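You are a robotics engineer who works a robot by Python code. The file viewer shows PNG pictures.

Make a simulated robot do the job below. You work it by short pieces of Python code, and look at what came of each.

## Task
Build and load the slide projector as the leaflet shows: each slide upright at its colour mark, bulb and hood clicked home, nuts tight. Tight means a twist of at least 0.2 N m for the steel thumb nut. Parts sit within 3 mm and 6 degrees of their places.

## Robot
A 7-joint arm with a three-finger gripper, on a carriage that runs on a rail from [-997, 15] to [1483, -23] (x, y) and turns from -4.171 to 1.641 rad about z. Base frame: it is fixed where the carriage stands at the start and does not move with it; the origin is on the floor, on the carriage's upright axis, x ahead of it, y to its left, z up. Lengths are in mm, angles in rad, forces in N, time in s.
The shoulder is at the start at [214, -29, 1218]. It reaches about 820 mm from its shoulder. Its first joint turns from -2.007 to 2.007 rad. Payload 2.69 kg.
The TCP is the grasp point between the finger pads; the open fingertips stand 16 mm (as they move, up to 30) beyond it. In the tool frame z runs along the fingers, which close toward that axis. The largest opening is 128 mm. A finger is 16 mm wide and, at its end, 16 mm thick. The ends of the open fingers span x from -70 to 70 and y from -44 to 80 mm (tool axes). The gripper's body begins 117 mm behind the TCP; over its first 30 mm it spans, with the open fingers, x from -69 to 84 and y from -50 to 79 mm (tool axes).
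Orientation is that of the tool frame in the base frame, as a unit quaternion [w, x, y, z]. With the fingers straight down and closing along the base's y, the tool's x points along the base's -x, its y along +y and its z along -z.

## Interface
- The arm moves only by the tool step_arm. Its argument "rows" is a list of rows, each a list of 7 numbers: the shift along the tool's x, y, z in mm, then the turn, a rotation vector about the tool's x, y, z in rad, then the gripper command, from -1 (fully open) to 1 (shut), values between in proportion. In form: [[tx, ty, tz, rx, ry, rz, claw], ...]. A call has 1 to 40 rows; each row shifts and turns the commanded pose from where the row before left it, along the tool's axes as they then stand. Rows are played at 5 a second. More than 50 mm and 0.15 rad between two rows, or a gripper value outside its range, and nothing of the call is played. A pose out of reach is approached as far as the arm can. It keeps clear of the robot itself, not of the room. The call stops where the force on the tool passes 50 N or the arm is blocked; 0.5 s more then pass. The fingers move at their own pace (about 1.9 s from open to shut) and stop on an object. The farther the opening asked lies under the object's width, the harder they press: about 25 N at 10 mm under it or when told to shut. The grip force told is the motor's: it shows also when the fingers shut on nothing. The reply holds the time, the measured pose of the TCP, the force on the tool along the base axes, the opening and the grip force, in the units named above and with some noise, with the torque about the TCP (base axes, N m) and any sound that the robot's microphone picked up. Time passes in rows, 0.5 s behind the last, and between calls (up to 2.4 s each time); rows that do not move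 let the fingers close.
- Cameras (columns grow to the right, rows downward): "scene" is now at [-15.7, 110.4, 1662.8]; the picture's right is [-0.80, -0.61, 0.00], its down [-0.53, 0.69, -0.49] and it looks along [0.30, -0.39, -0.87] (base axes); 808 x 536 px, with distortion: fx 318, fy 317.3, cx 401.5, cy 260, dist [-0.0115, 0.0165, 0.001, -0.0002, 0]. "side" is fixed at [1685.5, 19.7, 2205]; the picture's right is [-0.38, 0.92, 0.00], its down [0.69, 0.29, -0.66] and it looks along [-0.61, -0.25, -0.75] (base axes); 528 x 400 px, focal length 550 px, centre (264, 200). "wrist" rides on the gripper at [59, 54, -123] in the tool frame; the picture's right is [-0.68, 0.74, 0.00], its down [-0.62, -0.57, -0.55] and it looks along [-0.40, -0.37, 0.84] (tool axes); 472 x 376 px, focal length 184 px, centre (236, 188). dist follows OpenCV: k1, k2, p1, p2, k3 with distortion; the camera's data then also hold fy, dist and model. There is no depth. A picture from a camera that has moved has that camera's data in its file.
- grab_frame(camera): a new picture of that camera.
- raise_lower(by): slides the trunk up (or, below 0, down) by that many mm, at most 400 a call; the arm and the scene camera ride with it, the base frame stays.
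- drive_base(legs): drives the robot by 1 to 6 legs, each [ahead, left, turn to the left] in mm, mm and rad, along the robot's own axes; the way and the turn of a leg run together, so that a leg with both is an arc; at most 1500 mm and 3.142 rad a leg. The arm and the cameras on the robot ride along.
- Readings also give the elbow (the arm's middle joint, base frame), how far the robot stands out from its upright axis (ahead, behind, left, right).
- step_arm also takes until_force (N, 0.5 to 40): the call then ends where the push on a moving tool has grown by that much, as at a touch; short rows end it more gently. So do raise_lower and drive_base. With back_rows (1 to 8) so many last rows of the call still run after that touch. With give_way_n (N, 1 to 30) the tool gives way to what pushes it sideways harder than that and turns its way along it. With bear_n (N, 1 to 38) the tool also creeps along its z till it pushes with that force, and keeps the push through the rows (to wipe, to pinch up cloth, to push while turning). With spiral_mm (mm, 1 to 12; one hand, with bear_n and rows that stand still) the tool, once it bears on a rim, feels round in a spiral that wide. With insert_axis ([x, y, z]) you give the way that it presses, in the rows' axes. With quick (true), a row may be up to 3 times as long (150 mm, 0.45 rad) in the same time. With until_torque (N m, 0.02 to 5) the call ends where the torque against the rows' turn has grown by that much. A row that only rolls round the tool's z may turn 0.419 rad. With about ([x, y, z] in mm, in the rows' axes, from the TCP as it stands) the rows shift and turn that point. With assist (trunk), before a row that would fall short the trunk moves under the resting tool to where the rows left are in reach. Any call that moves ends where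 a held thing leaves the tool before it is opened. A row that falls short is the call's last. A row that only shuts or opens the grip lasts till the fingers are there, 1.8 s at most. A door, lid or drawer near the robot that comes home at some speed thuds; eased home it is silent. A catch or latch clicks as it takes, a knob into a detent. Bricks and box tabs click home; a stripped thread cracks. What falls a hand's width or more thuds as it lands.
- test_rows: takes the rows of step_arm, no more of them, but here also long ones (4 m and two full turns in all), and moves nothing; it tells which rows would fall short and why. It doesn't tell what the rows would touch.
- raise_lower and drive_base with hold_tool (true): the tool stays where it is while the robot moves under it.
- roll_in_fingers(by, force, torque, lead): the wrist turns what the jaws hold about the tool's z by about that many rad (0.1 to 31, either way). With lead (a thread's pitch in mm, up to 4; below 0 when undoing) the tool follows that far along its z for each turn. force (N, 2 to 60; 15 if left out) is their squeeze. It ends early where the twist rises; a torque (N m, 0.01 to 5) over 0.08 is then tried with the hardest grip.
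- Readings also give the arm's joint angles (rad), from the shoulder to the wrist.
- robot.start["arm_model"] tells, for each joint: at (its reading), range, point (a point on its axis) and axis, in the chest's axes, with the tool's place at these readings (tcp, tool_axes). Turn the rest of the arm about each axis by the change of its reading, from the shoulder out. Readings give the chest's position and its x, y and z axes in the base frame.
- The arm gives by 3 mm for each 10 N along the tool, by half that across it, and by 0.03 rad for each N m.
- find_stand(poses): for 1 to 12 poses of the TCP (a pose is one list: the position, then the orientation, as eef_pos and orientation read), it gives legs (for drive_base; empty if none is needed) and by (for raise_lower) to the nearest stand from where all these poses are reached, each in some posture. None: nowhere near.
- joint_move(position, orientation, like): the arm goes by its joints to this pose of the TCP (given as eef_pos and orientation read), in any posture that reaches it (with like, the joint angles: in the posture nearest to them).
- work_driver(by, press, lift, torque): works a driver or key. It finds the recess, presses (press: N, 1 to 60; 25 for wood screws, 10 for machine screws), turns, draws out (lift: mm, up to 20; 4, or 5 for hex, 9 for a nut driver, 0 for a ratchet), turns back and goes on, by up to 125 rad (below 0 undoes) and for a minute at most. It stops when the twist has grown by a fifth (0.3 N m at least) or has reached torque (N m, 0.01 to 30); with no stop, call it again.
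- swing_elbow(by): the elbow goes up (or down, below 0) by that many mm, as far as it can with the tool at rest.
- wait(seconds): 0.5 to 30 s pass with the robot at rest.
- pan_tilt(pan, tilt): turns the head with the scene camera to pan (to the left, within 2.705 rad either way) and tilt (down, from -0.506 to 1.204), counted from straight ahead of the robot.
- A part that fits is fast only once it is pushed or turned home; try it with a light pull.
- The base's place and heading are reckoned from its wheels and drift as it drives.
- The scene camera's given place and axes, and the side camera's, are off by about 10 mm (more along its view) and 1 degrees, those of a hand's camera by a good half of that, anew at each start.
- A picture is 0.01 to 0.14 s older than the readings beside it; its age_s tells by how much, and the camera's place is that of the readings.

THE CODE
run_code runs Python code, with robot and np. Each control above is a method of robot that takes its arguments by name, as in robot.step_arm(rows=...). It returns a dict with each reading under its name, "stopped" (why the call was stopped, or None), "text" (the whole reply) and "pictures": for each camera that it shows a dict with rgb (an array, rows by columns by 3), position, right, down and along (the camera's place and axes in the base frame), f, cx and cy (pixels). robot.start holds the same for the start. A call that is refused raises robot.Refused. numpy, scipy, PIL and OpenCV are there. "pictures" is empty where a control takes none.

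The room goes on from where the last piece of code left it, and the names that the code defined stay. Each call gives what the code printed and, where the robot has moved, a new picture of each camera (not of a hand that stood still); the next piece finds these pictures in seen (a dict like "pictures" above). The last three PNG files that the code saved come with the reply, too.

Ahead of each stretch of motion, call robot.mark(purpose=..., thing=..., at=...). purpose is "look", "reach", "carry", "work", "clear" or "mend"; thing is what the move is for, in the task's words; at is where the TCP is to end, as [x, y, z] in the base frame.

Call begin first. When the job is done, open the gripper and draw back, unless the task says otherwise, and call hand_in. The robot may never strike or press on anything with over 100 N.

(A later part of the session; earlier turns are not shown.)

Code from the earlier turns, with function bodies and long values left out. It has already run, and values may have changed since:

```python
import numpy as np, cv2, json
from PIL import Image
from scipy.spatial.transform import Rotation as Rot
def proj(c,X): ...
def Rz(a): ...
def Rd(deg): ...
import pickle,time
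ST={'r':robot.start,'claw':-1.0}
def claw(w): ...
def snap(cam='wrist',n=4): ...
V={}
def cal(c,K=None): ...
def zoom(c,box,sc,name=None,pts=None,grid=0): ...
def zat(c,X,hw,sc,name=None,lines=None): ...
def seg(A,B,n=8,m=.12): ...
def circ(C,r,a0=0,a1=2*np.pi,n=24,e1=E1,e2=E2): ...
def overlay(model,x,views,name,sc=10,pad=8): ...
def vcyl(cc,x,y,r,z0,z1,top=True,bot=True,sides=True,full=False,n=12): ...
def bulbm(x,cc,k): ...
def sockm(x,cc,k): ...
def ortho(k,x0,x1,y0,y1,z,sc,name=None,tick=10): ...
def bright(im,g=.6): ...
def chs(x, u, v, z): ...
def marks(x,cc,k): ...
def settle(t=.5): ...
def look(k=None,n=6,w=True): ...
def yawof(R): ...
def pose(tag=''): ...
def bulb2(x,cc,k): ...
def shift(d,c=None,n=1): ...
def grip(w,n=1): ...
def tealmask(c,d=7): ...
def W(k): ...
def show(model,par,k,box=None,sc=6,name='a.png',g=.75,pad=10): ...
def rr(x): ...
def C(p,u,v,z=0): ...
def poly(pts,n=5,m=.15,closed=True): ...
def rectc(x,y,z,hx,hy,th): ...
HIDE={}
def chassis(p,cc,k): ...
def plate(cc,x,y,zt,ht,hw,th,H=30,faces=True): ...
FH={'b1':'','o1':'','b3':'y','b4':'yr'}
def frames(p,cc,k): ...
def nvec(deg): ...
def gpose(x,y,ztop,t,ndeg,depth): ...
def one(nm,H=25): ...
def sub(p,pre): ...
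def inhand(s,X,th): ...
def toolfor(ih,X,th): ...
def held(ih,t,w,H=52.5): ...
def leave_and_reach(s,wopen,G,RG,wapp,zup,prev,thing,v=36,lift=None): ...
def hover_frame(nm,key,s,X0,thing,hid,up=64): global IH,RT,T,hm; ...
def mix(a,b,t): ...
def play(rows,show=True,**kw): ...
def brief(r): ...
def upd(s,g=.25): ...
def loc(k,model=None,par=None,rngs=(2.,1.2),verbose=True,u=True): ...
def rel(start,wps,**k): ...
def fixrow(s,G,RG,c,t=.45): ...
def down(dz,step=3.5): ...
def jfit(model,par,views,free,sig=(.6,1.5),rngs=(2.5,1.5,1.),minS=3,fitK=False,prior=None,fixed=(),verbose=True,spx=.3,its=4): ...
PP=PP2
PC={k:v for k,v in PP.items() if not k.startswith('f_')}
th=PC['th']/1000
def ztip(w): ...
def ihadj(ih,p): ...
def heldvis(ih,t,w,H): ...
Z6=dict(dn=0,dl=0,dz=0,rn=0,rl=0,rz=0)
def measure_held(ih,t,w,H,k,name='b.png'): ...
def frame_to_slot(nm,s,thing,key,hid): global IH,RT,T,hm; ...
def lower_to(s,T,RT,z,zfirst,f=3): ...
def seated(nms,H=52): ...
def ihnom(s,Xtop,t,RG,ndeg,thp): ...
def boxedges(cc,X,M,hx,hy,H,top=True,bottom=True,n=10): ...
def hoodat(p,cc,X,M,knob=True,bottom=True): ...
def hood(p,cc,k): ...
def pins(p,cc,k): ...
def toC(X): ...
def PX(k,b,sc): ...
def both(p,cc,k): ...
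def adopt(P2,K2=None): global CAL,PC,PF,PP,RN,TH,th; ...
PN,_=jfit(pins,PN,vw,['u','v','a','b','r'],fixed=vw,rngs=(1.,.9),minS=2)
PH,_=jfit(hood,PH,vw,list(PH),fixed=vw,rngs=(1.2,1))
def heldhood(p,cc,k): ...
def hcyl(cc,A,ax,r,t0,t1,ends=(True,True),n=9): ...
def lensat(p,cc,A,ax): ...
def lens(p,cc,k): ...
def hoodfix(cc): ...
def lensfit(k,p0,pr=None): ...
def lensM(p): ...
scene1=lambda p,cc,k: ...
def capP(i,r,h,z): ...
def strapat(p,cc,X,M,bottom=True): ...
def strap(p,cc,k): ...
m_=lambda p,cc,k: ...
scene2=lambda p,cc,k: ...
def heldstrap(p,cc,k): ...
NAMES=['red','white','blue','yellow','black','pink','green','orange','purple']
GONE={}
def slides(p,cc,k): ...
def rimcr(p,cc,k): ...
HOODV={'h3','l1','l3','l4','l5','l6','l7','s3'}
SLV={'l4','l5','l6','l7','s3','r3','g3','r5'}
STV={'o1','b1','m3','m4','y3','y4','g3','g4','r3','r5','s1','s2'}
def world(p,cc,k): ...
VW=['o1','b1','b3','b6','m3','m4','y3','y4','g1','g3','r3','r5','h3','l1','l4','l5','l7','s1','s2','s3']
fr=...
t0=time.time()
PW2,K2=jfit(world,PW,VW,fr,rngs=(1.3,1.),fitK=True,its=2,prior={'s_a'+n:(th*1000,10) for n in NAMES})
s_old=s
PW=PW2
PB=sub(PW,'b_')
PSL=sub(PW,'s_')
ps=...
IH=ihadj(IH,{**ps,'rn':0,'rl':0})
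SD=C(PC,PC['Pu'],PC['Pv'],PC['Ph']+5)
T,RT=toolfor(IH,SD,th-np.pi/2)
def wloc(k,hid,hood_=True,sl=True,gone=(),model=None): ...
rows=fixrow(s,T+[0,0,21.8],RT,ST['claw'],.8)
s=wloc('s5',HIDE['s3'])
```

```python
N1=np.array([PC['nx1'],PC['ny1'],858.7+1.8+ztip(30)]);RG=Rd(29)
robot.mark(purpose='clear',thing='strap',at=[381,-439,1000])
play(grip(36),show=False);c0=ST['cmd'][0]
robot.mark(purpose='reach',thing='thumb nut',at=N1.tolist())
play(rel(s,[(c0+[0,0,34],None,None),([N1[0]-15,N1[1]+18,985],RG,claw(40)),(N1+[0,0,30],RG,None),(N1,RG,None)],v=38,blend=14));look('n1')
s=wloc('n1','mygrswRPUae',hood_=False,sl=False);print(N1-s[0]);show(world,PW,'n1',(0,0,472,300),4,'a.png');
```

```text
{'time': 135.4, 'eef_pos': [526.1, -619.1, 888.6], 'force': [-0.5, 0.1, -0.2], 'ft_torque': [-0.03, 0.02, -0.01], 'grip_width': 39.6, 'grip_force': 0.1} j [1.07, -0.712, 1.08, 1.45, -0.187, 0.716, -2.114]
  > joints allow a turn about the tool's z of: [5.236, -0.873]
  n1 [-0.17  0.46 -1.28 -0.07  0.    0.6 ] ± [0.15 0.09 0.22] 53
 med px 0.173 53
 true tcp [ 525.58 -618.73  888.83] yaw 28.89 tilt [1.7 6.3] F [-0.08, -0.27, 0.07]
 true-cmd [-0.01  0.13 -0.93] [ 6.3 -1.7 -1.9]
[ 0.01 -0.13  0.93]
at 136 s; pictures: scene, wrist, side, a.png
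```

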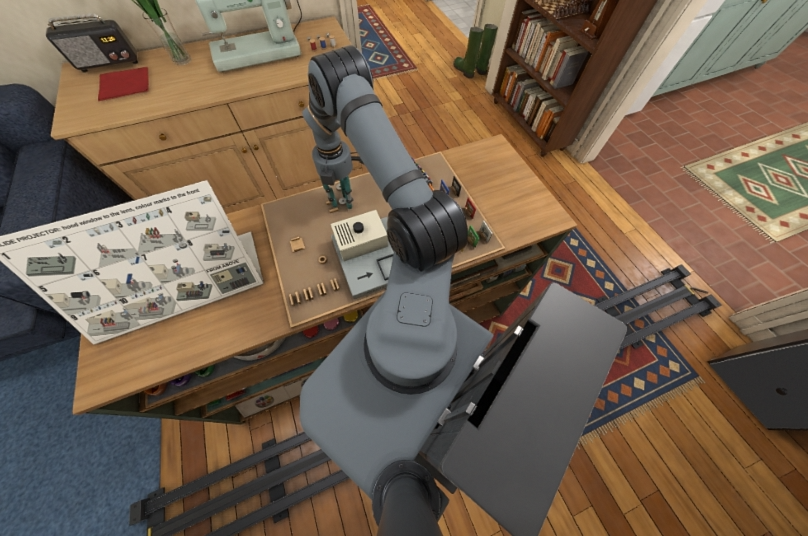

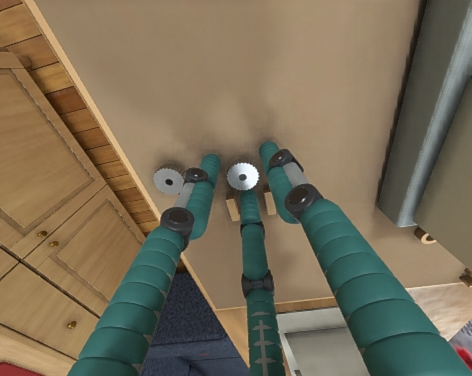

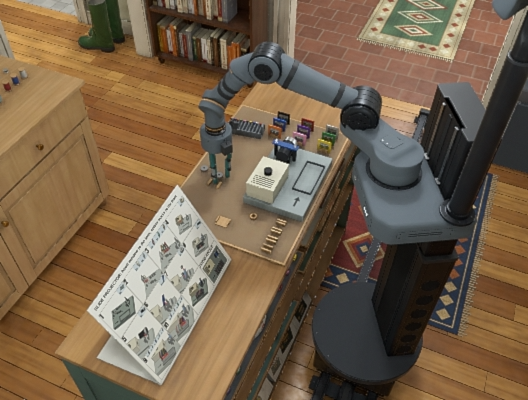

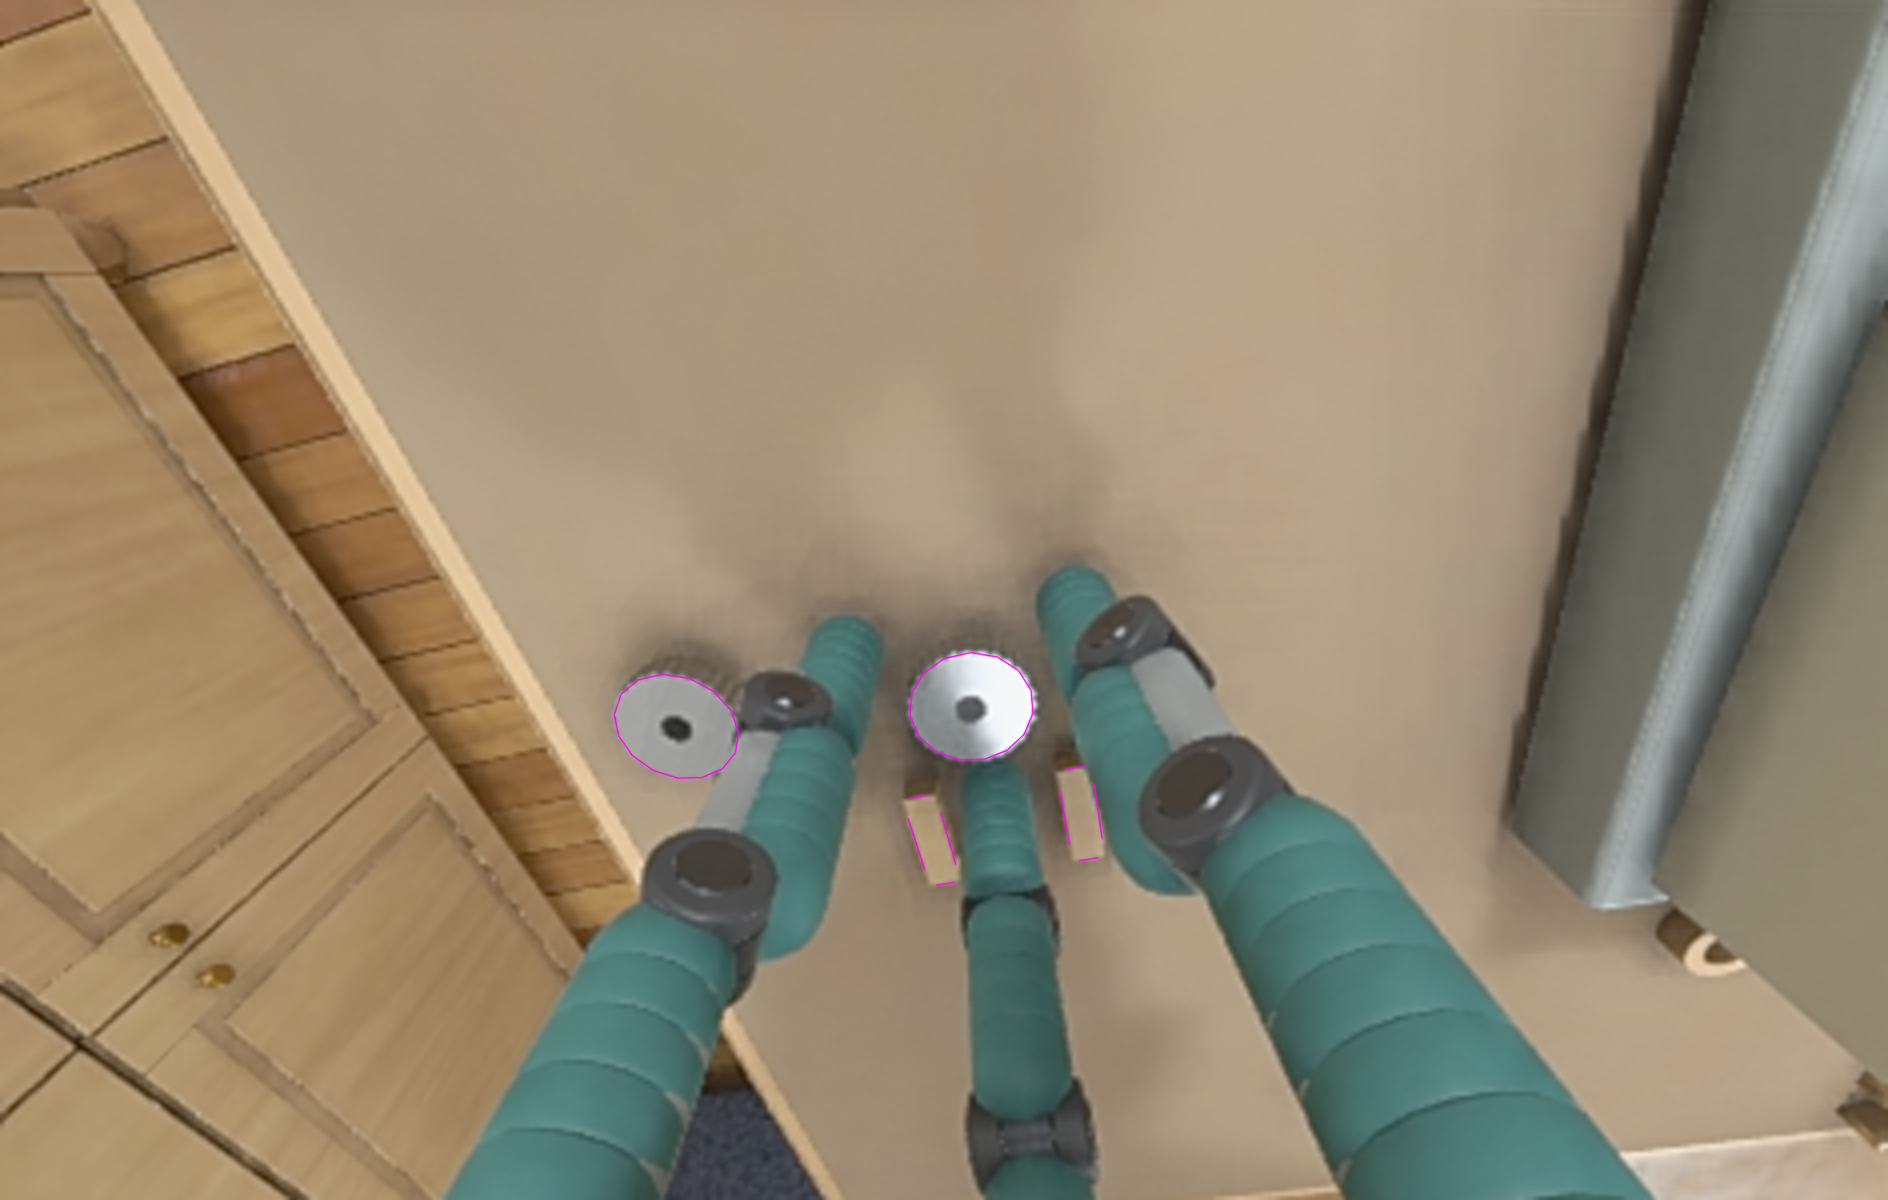

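```python
c=snap('wrist',6);zoom(c,(0,0,472,376),3,'a.png')
c2=snap('scene',4);zoom(c2,(0,0,808,536),2,'b.png')
c3=snap('side',4);zoom(c3,(0,0,528,400),2,'c.png')
```

```text
at 136 s; pictures: a.png, b.png, c.png
```

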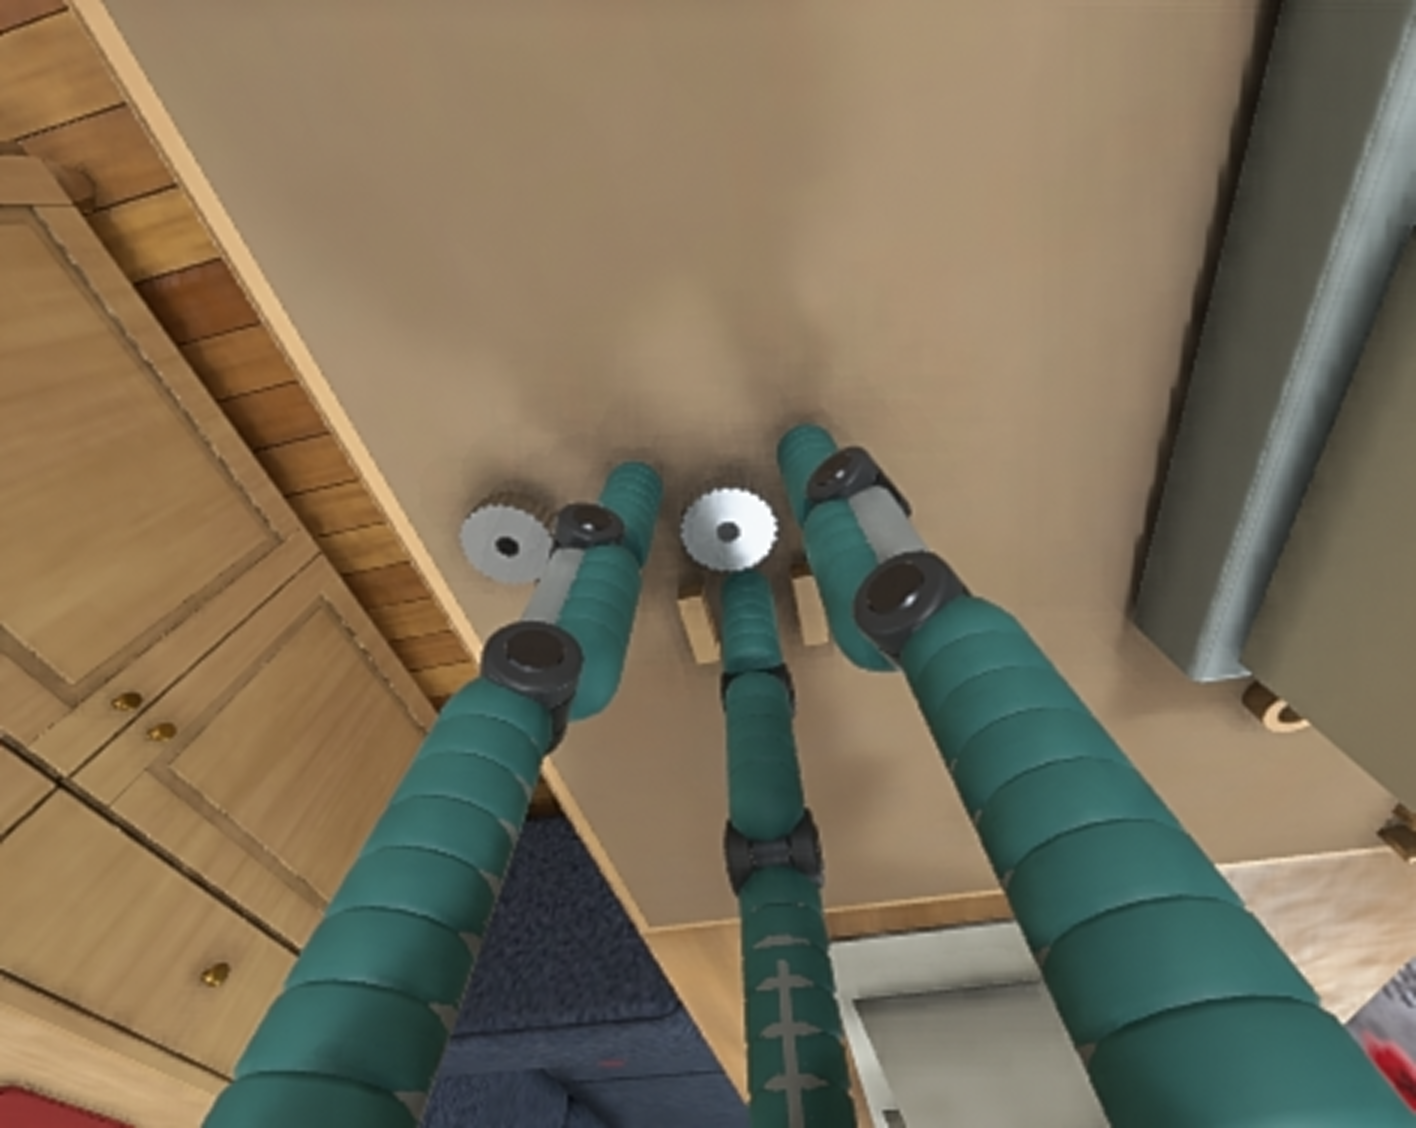

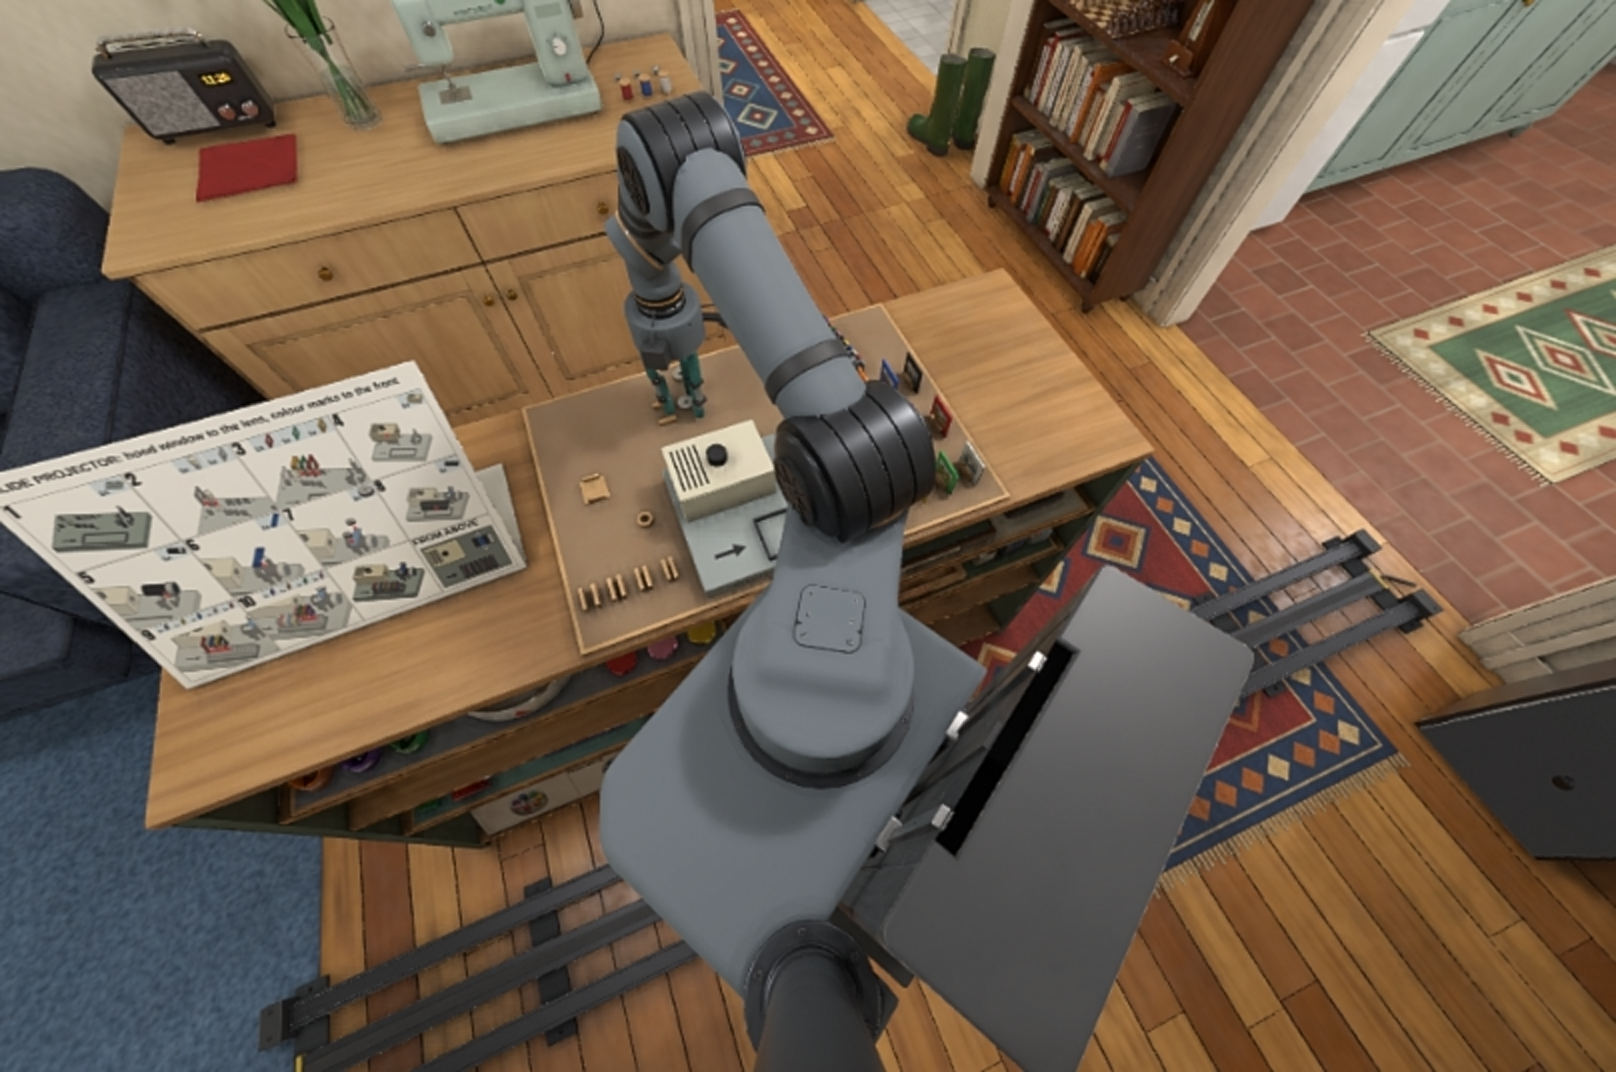

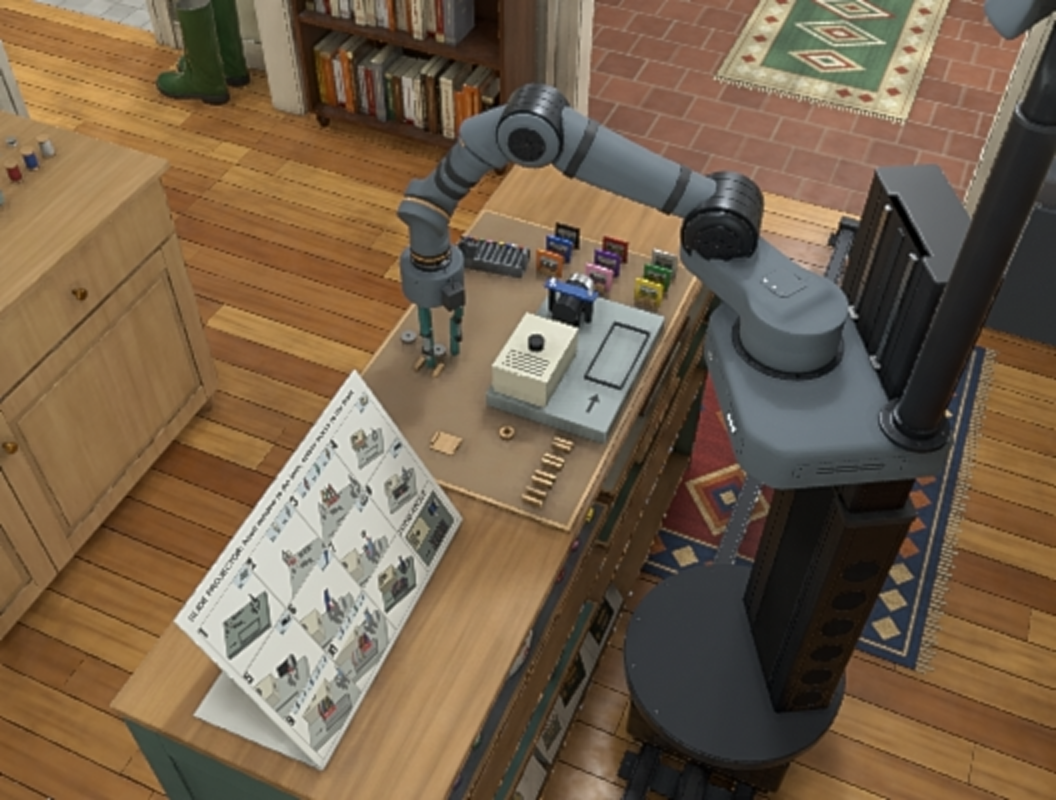

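```python
robot.mark(purpose='reach',thing='steel thumb nut',at=[525.6,-618.7,888.8])
r=play(grip(30)+grip(14,2))
SB=C(PC,PC['Pu'],PC['Pv']-PC['Pb'],PC['Sh']);SF=C(PC,PC['Pu'],PC['Pv']+PC['Pb'],PC['Sh']);print(SB,SF)
if 20<r['grip_width']<28:
    robot.mark(purpose='carry',thing='steel thumb nut',at=[SB[0],SB[1],1004])
    rows=rel(s,[([525.6,-618.7,935],None,None),([440,-540,1015],Rd(36),None),([SB[0],SB[1],1015],Rd(40),None),([SB[0],SB[1],1004],Rd(40),None)],v=34,blend=30)
    print(len(rows),robot.test_rows(rows=rows)['text'][:200])
    r=play(rows)
    c=look('n2');zoom(c,(0,0,472,376),3,'a.png');zoom(c,(190,130,310,230),10,'b.png')
    s=wloc('n2','mygrsdnwUeTB')
```

```text
{'time': 137.3, 'eef_pos': [525.9, -618.9, 888.9], 'force': [-0.5, 0.2, 0.0], 'ft_torque': [0.0, 0.02, 0.02], 'grip_width': 24.7, 'grip_force': 23.9} j [1.072, -0.714, 1.08, 1.454, -0.185, 0.714, -2.112]
  > mean force: [0.08, -0.19, -0.21]
  > joints allow a turn about the tool's z of: [5.236, -0.873]
[ 374.7  -472.48  961.85] [ 375.83 -404.29  961.85]
12 every row is in reach
{'time': 140.2, 'eef_pos': [376.8, -473.1, 1003.6], 'force': [-0.1, 1.0, -0.4], 'ft_torque': [0.02, 0.02, -0.01], 'grip_width': 24.7, 'grip_force': 23.8} j [1.525, -0.908, 0.545, 2.035, -0.169, 0.654, -2.552]
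  > joints allow a turn about the tool's z of: [5.76, -0.349]
  n2 [-0.81  0.46 -0.41  0.72 -0.45  0.21] ± [0.1  0.09 0.11] 259
 med px 0.16 259
 true tcp [ 375.4  -472.76 1003.64] yaw 40.14 tilt [1.1 1.4] F [-0.25, 0.18, -0.62]
 true-cmd [ 0.69 -0.28 -0.36] [ 1.4 -1.1  2.5]
at 141 s; pictures: scene, wrist, side, a.png, b.png
```

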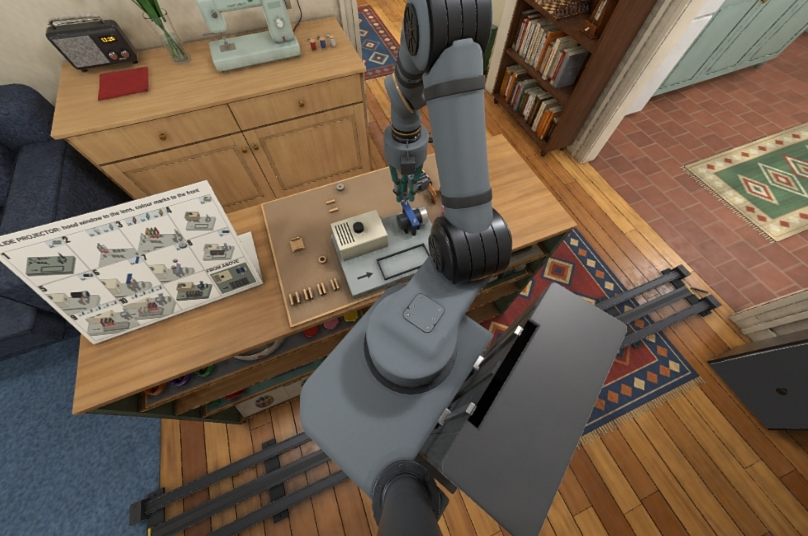

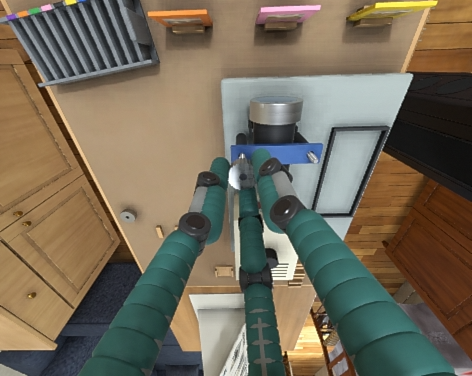

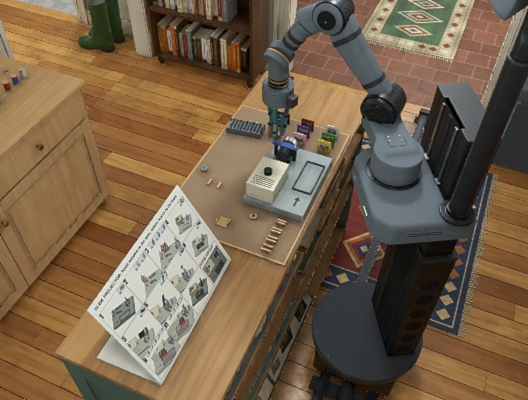

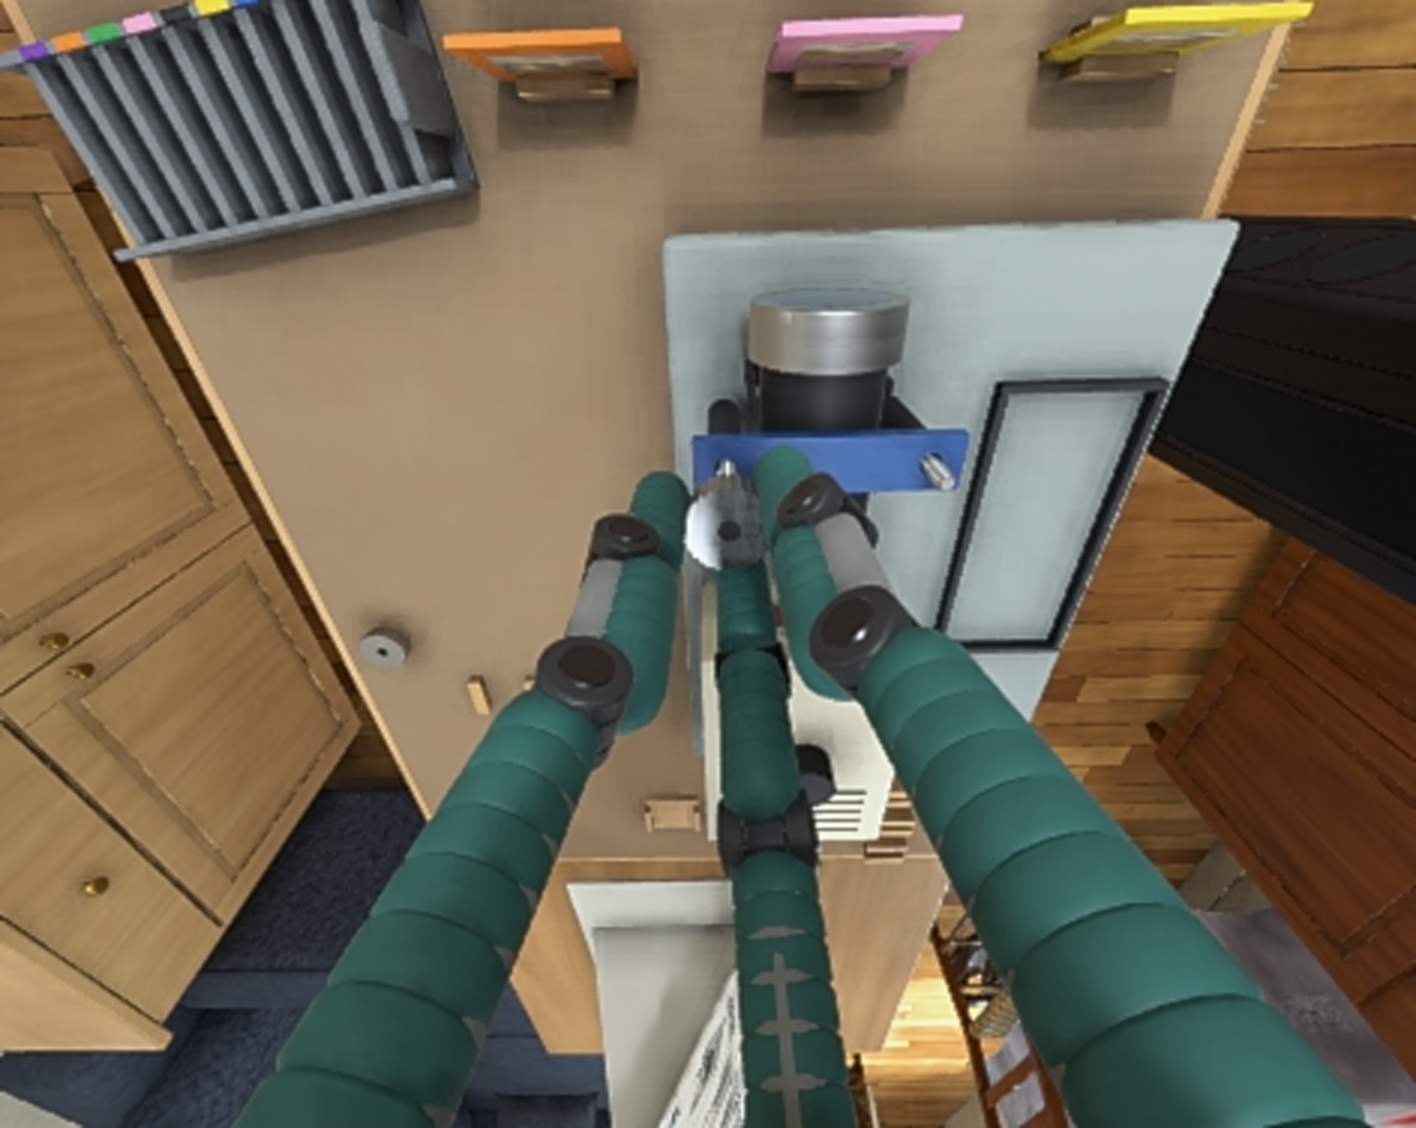

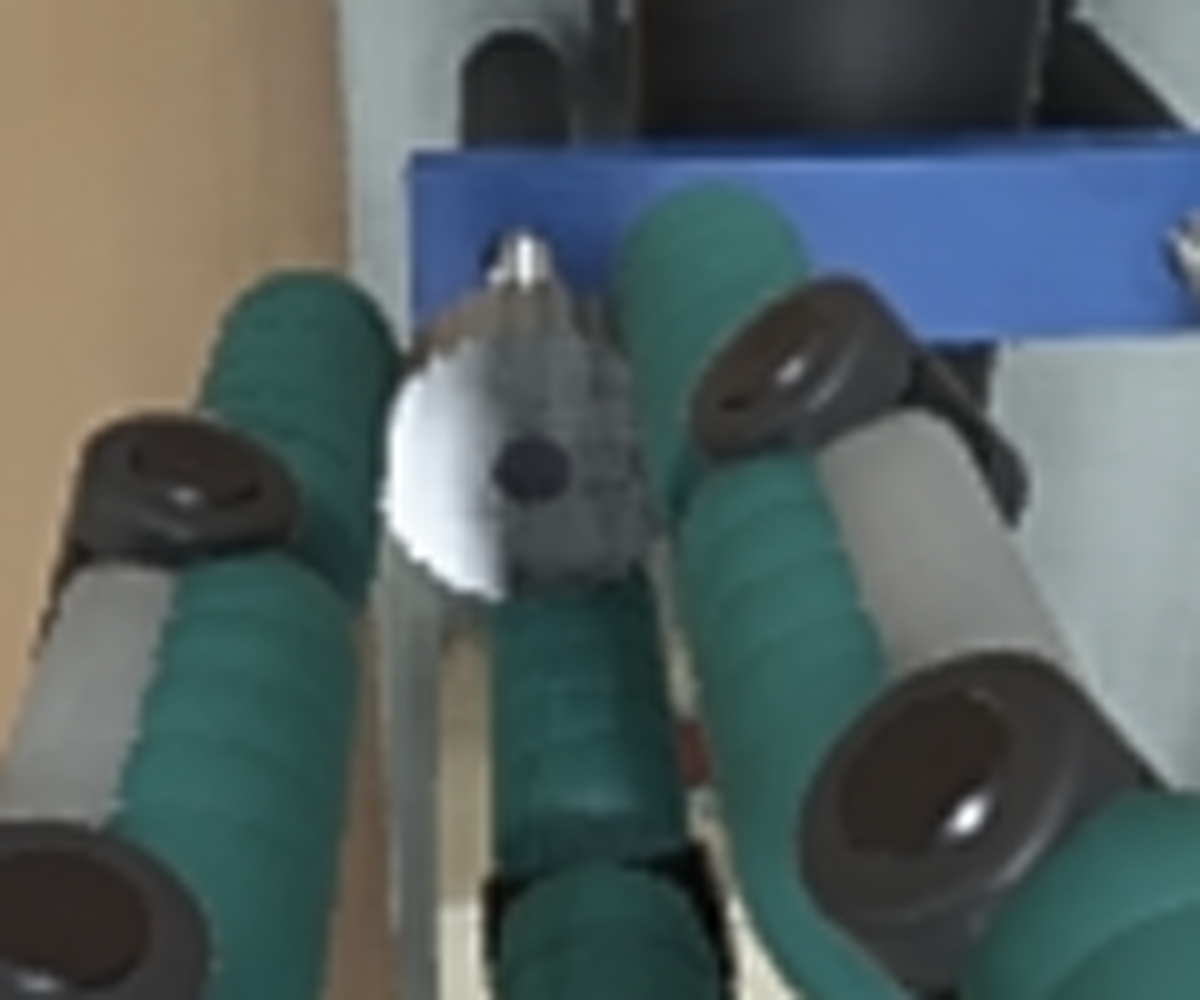

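```python
cc=cal(W('n2'))
def nutm(p,cc,k):
    X=cc['tp']+cc['tR']@[p['x'],p['y'],p['z']];return [circ(X,p['h'],n=24)]
pn,_=jfit(nutm,dict(x=0,y=0,z=17.,h=3.),['n2'],['x','y','h'],fixed=['n2'],rngs=(1.5,1.))
print(cc['tp']+cc['tR']@[pn['x'],pn['y'],17])
def studm(p,cc,k):
    out=[]
    for sg in (1,-1):
        q=C(PC,PC['Pu'],PC['Pv']+sg*PC['Pb'],0);out+=vcyl(cc,q[0],q[1],p['r'],946.3,p['z'],full=True)
    return out
ims=[]
for k in ['s4','s5','n2']:
    for q in (SB,SF):
        u,v=proj(cal(W(k)),q)[0].astype(int);b=(u-16,v-18,u+16,v+14)
        ims.append(np.vstack([bright(zoom(V[k],b,10),.8),show(studm,dict(r=2.9,z=961.85),k,b,10,None)]))
Image.fromarray(np.hstack(ims)).save('a.png')
```

```text
x=0.17±0.08 y=0.10±0.08 h=3.21±0.06
 med px 0.085 24
[ 375.22 -472.78  986.64]
at 141 s; pictures: a.png
```

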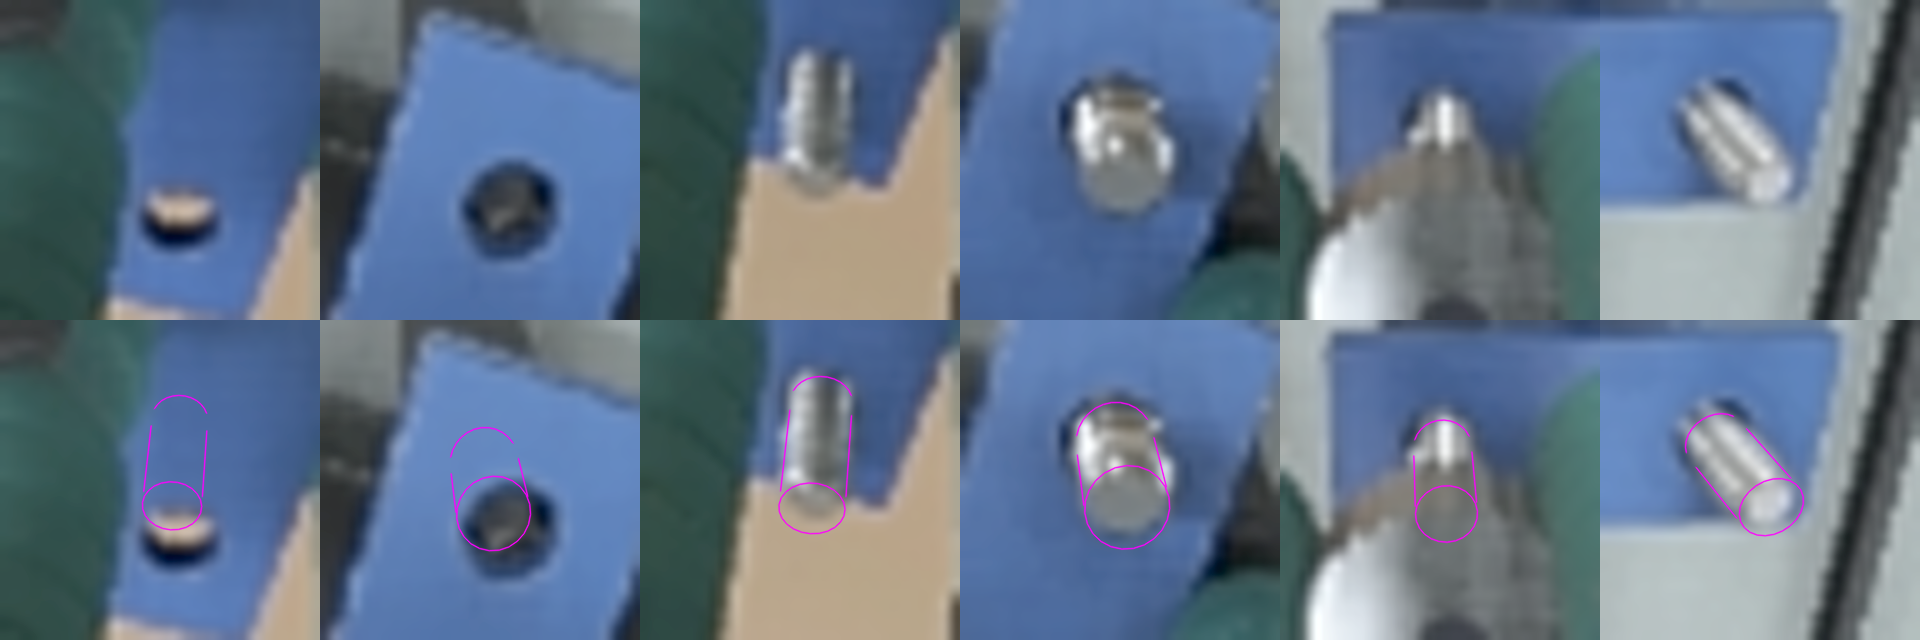

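```python
T=np.array([374.85,-472.46,990.])
robot.mark(purpose='carry',thing='steel thumb nut',at=T.tolist())
rows=fixrow(s,[T[0],T[1],997],Rd(40),ST['claw'],.7)
c0=ST['cmd'];zc=c0[0][2]+(c0[1]@np.array(rows[0][:3]))[2]
r=play(rows+down(3,3)+down(zc-3-984,1.4),until_force=3)
c=look('n3');zoom(c,(190,130,310,230),10,'b.png')
s=wloc('n3','mygrsdnwUeTB');print(ST['r']['mean force'],ST['r']['ft_torque'])
pn,_=jfit(nutm,dict(x=0,y=0,z=17.,h=3.),['n3'],['x','y','h'],fixed=['n3'],rngs=(1.5,1.))
```

```text
{'time': 143.0, 'eef_pos': [375.8, -472.6, 984.3], 'force': [-0.2, -0.5, -0.2], 'ft_torque': [-0.02, 0.04, 0.01], 'grip_width': 24.7, 'grip_force': 23.8} j [1.529, -0.911, 0.6, 2.044, -0.148, 0.579, -2.531]
  > joints allow a turn about the tool's z of: [5.76, -0.349]
  n3 [-0.89  0.71 -0.46 -0.24  0.05  0.45] ± [0.09 0.09 0.11] 221
 med px 0.172 221
 true tcp [ 375.05 -472.89  983.74] yaw 40.14 tilt [2.5 1.6] F [0.02, 0.5, 0.02]
 true-cmd [ 0.58 -0.55 -0.26] [ 2.4 -3.1  3.8]
[0.02, 0.5, 0.02] [0.01, 0.0, 0.01]
x=0.21±0.08 y=0.09±0.08 h=3.22±0.06
 med px 0.079 24
at 144 s; pictures: scene, wrist, side, b.png
```

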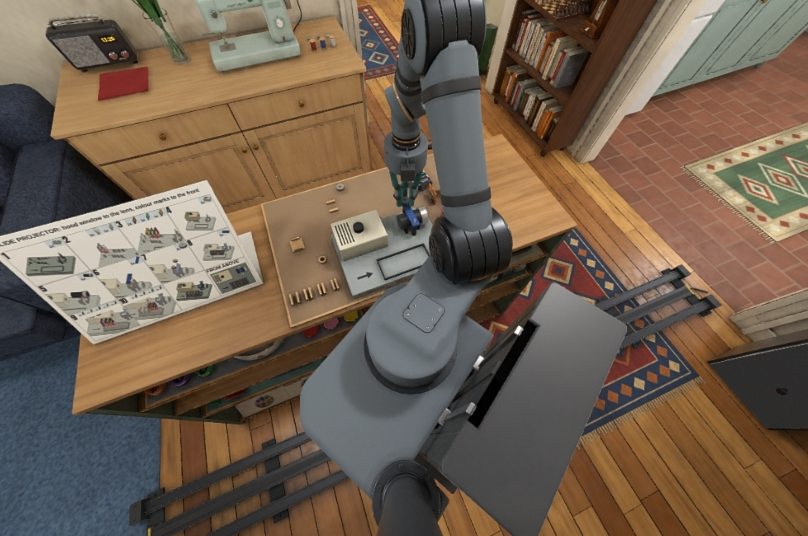

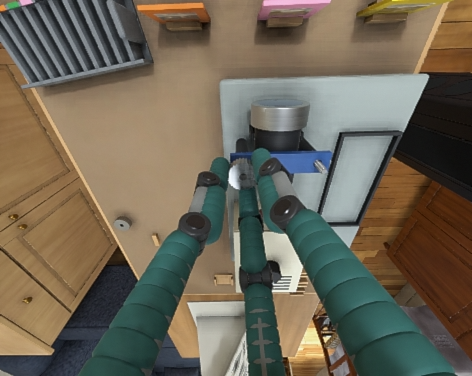

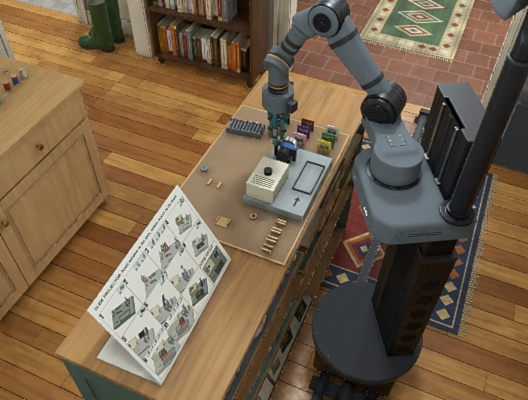

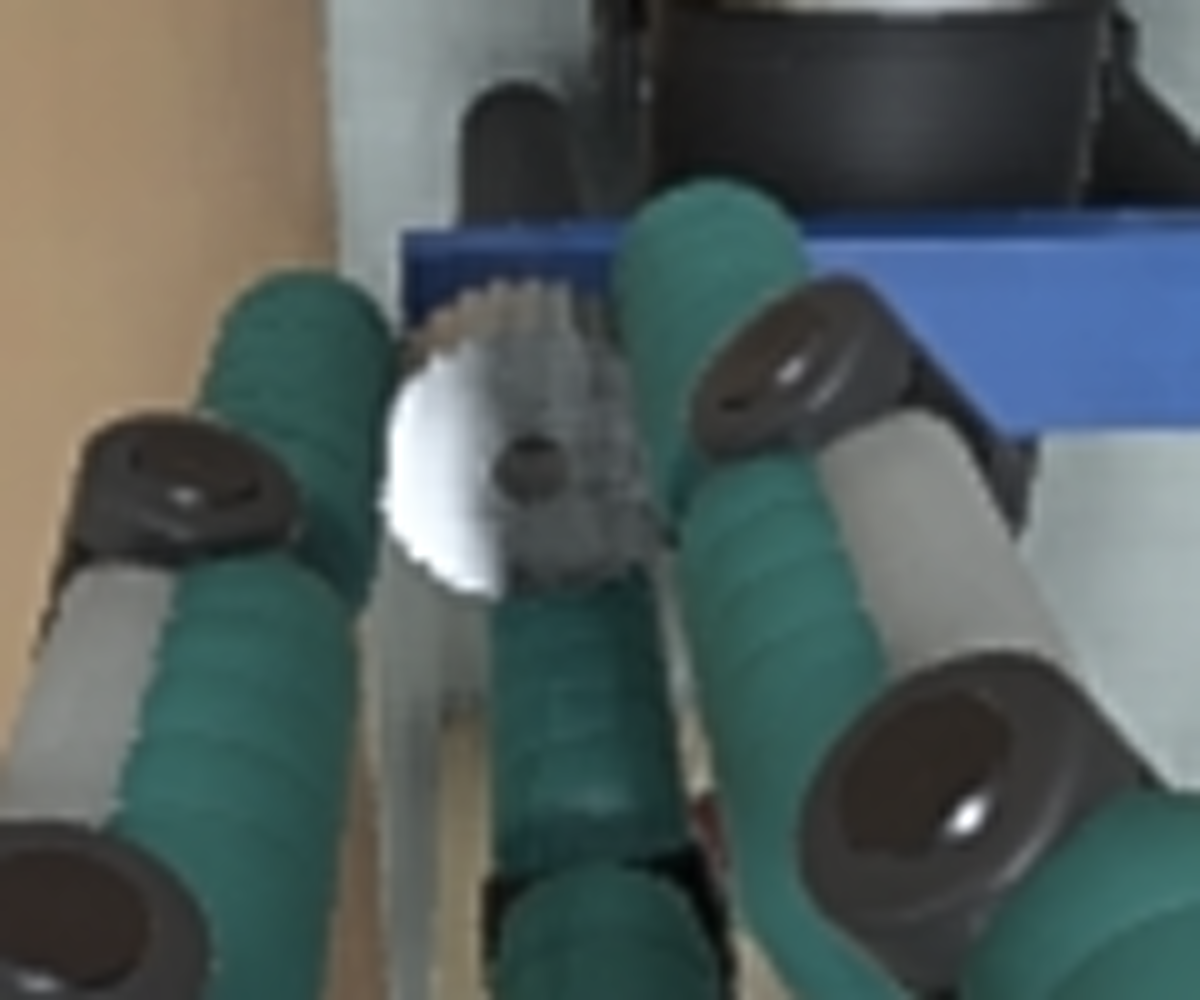

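```python
robot.mark(purpose='carry',thing='steel thumb nut',at=[374.85,-472.46,979])
rows=fixrow(s,[374.85,-472.46,982.6],Rd(40),ST['claw'],.8)
r=play(rows+down(7.5,1.1),until_force=2.5)
c=look('n4');zoom(c,(190,130,310,230),10,'b.png')
s=wloc('n4','mygrsdnwUeTB');print(ST['r']['mean force'],ST['r']['ft_torque'])
pn,_=jfit(nutm,dict(x=0,y=0,z=17.,h=3.),['n4'],['x','y','h'],fixed=['n4'],rngs=(1.5,1.))
```

```text
{'time': 144.9, 'eef_pos': [375.4, -472.7, 980.8], 'force': [0.4, 0.0, 0.9], 'ft_torque': [-0.04, -0.01, -0.01], 'grip_width': 24.7, 'grip_force': 23.8} j [1.531, -0.913, 0.611, 2.047, -0.143, 0.562, -2.527]
  > joints allow a turn about the tool's z of: [5.76, -0.524]
  > stopped in row 4: the force on the tool changed by as much as was asked; the commanded pose now lies on the row's line, as far along as the tool got
  n4 [-0.67  0.33  0.39 -0.68  0.06 -0.39] ± [0.09 0.08 0.12] 208
 med px 0.159 208
 true tcp [ 374.71 -472.37  979.84] yaw 40.15 tilt [1.9 0.6] F [0.47, 0.08, 0.19]
[0.47, 0.08, 0.19] [-0.02, 0.02, 0.02]
x=0.27±0.09 y=0.10±0.08 h=3.33±0.06
 med px 0.104 24
at 145 s; pictures: scene, wrist, side, b.png
```

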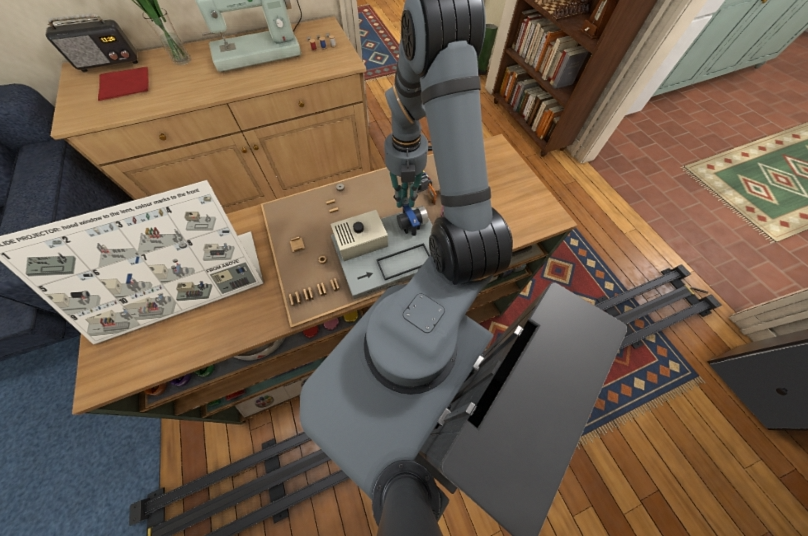

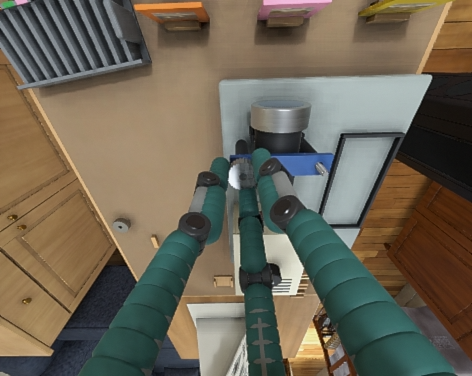

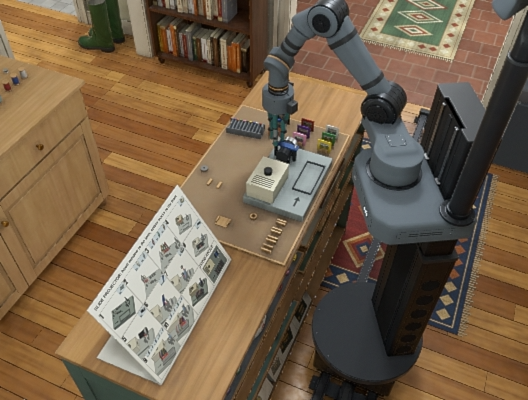

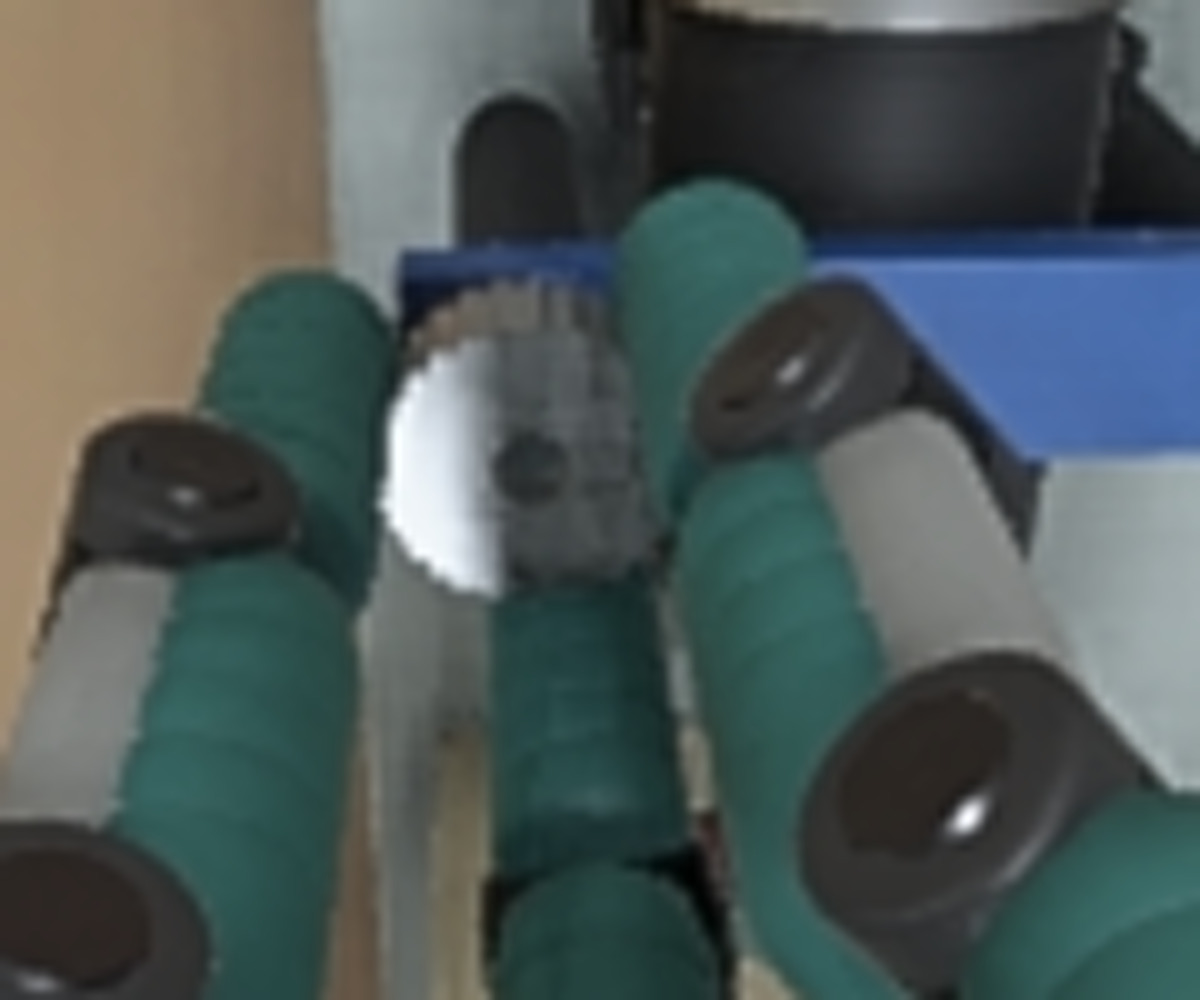

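```python
robot.mark(purpose='work',thing='steel thumb nut',at=[374.8,-472.4,978.5])
cl=ST['claw']
rows=[[0,0,0,0,0,a,cl] for a in [.2,.33]+[.41]*8+[.3]]
r=play(rows,bear_n=3,until_torque=.25)
c=look('n5');zoom(c,(190,130,310,230),10,'b.png')
s=wloc('n5','mygrsdnwUeTB');print(ST['r']['mean force'],ST['r']['ft_torque'])
pn,_=jfit(nutm,dict(x=0,y=0,z=17.,h=3.),['n5'],['x','y','h'],fixed=['n5'],rngs=(1.5,1.))
```

```text
{'time': 148.3, 'eef_pos': [375.1, -474.0, 979.0], 'force': [3.3, 0.3, 3.2], 'ft_torque': [0.04, -0.02, 0.02], 'grip_width': 24.7, 'grip_force': 23.8} j [1.073, -0.265, 0.536, 2.234, -0.112, 0.433, 1.438]
  > joints allow a turn about the tool's z of: [1.745, -4.538]
  n5 [-0.44  0.76  0.23 -1.79 -2.33 -0.41] ± [0.08 0.06 0.05] 352
 med px 0.231 352
 true tcp [ 374.47 -471.96  979.42] yaw 163.99 tilt [-0.7  2.1] F [3.58, 0.41, 2.92]
[3.58, 0.41, 2.92] [0.03, -0.01, 0.0]
x=-0.18±0.11 y=1.02±0.11 h=2.61±0.07
 med px 0.155 21
at 149 s; pictures: scene, wrist, side, b.png
```

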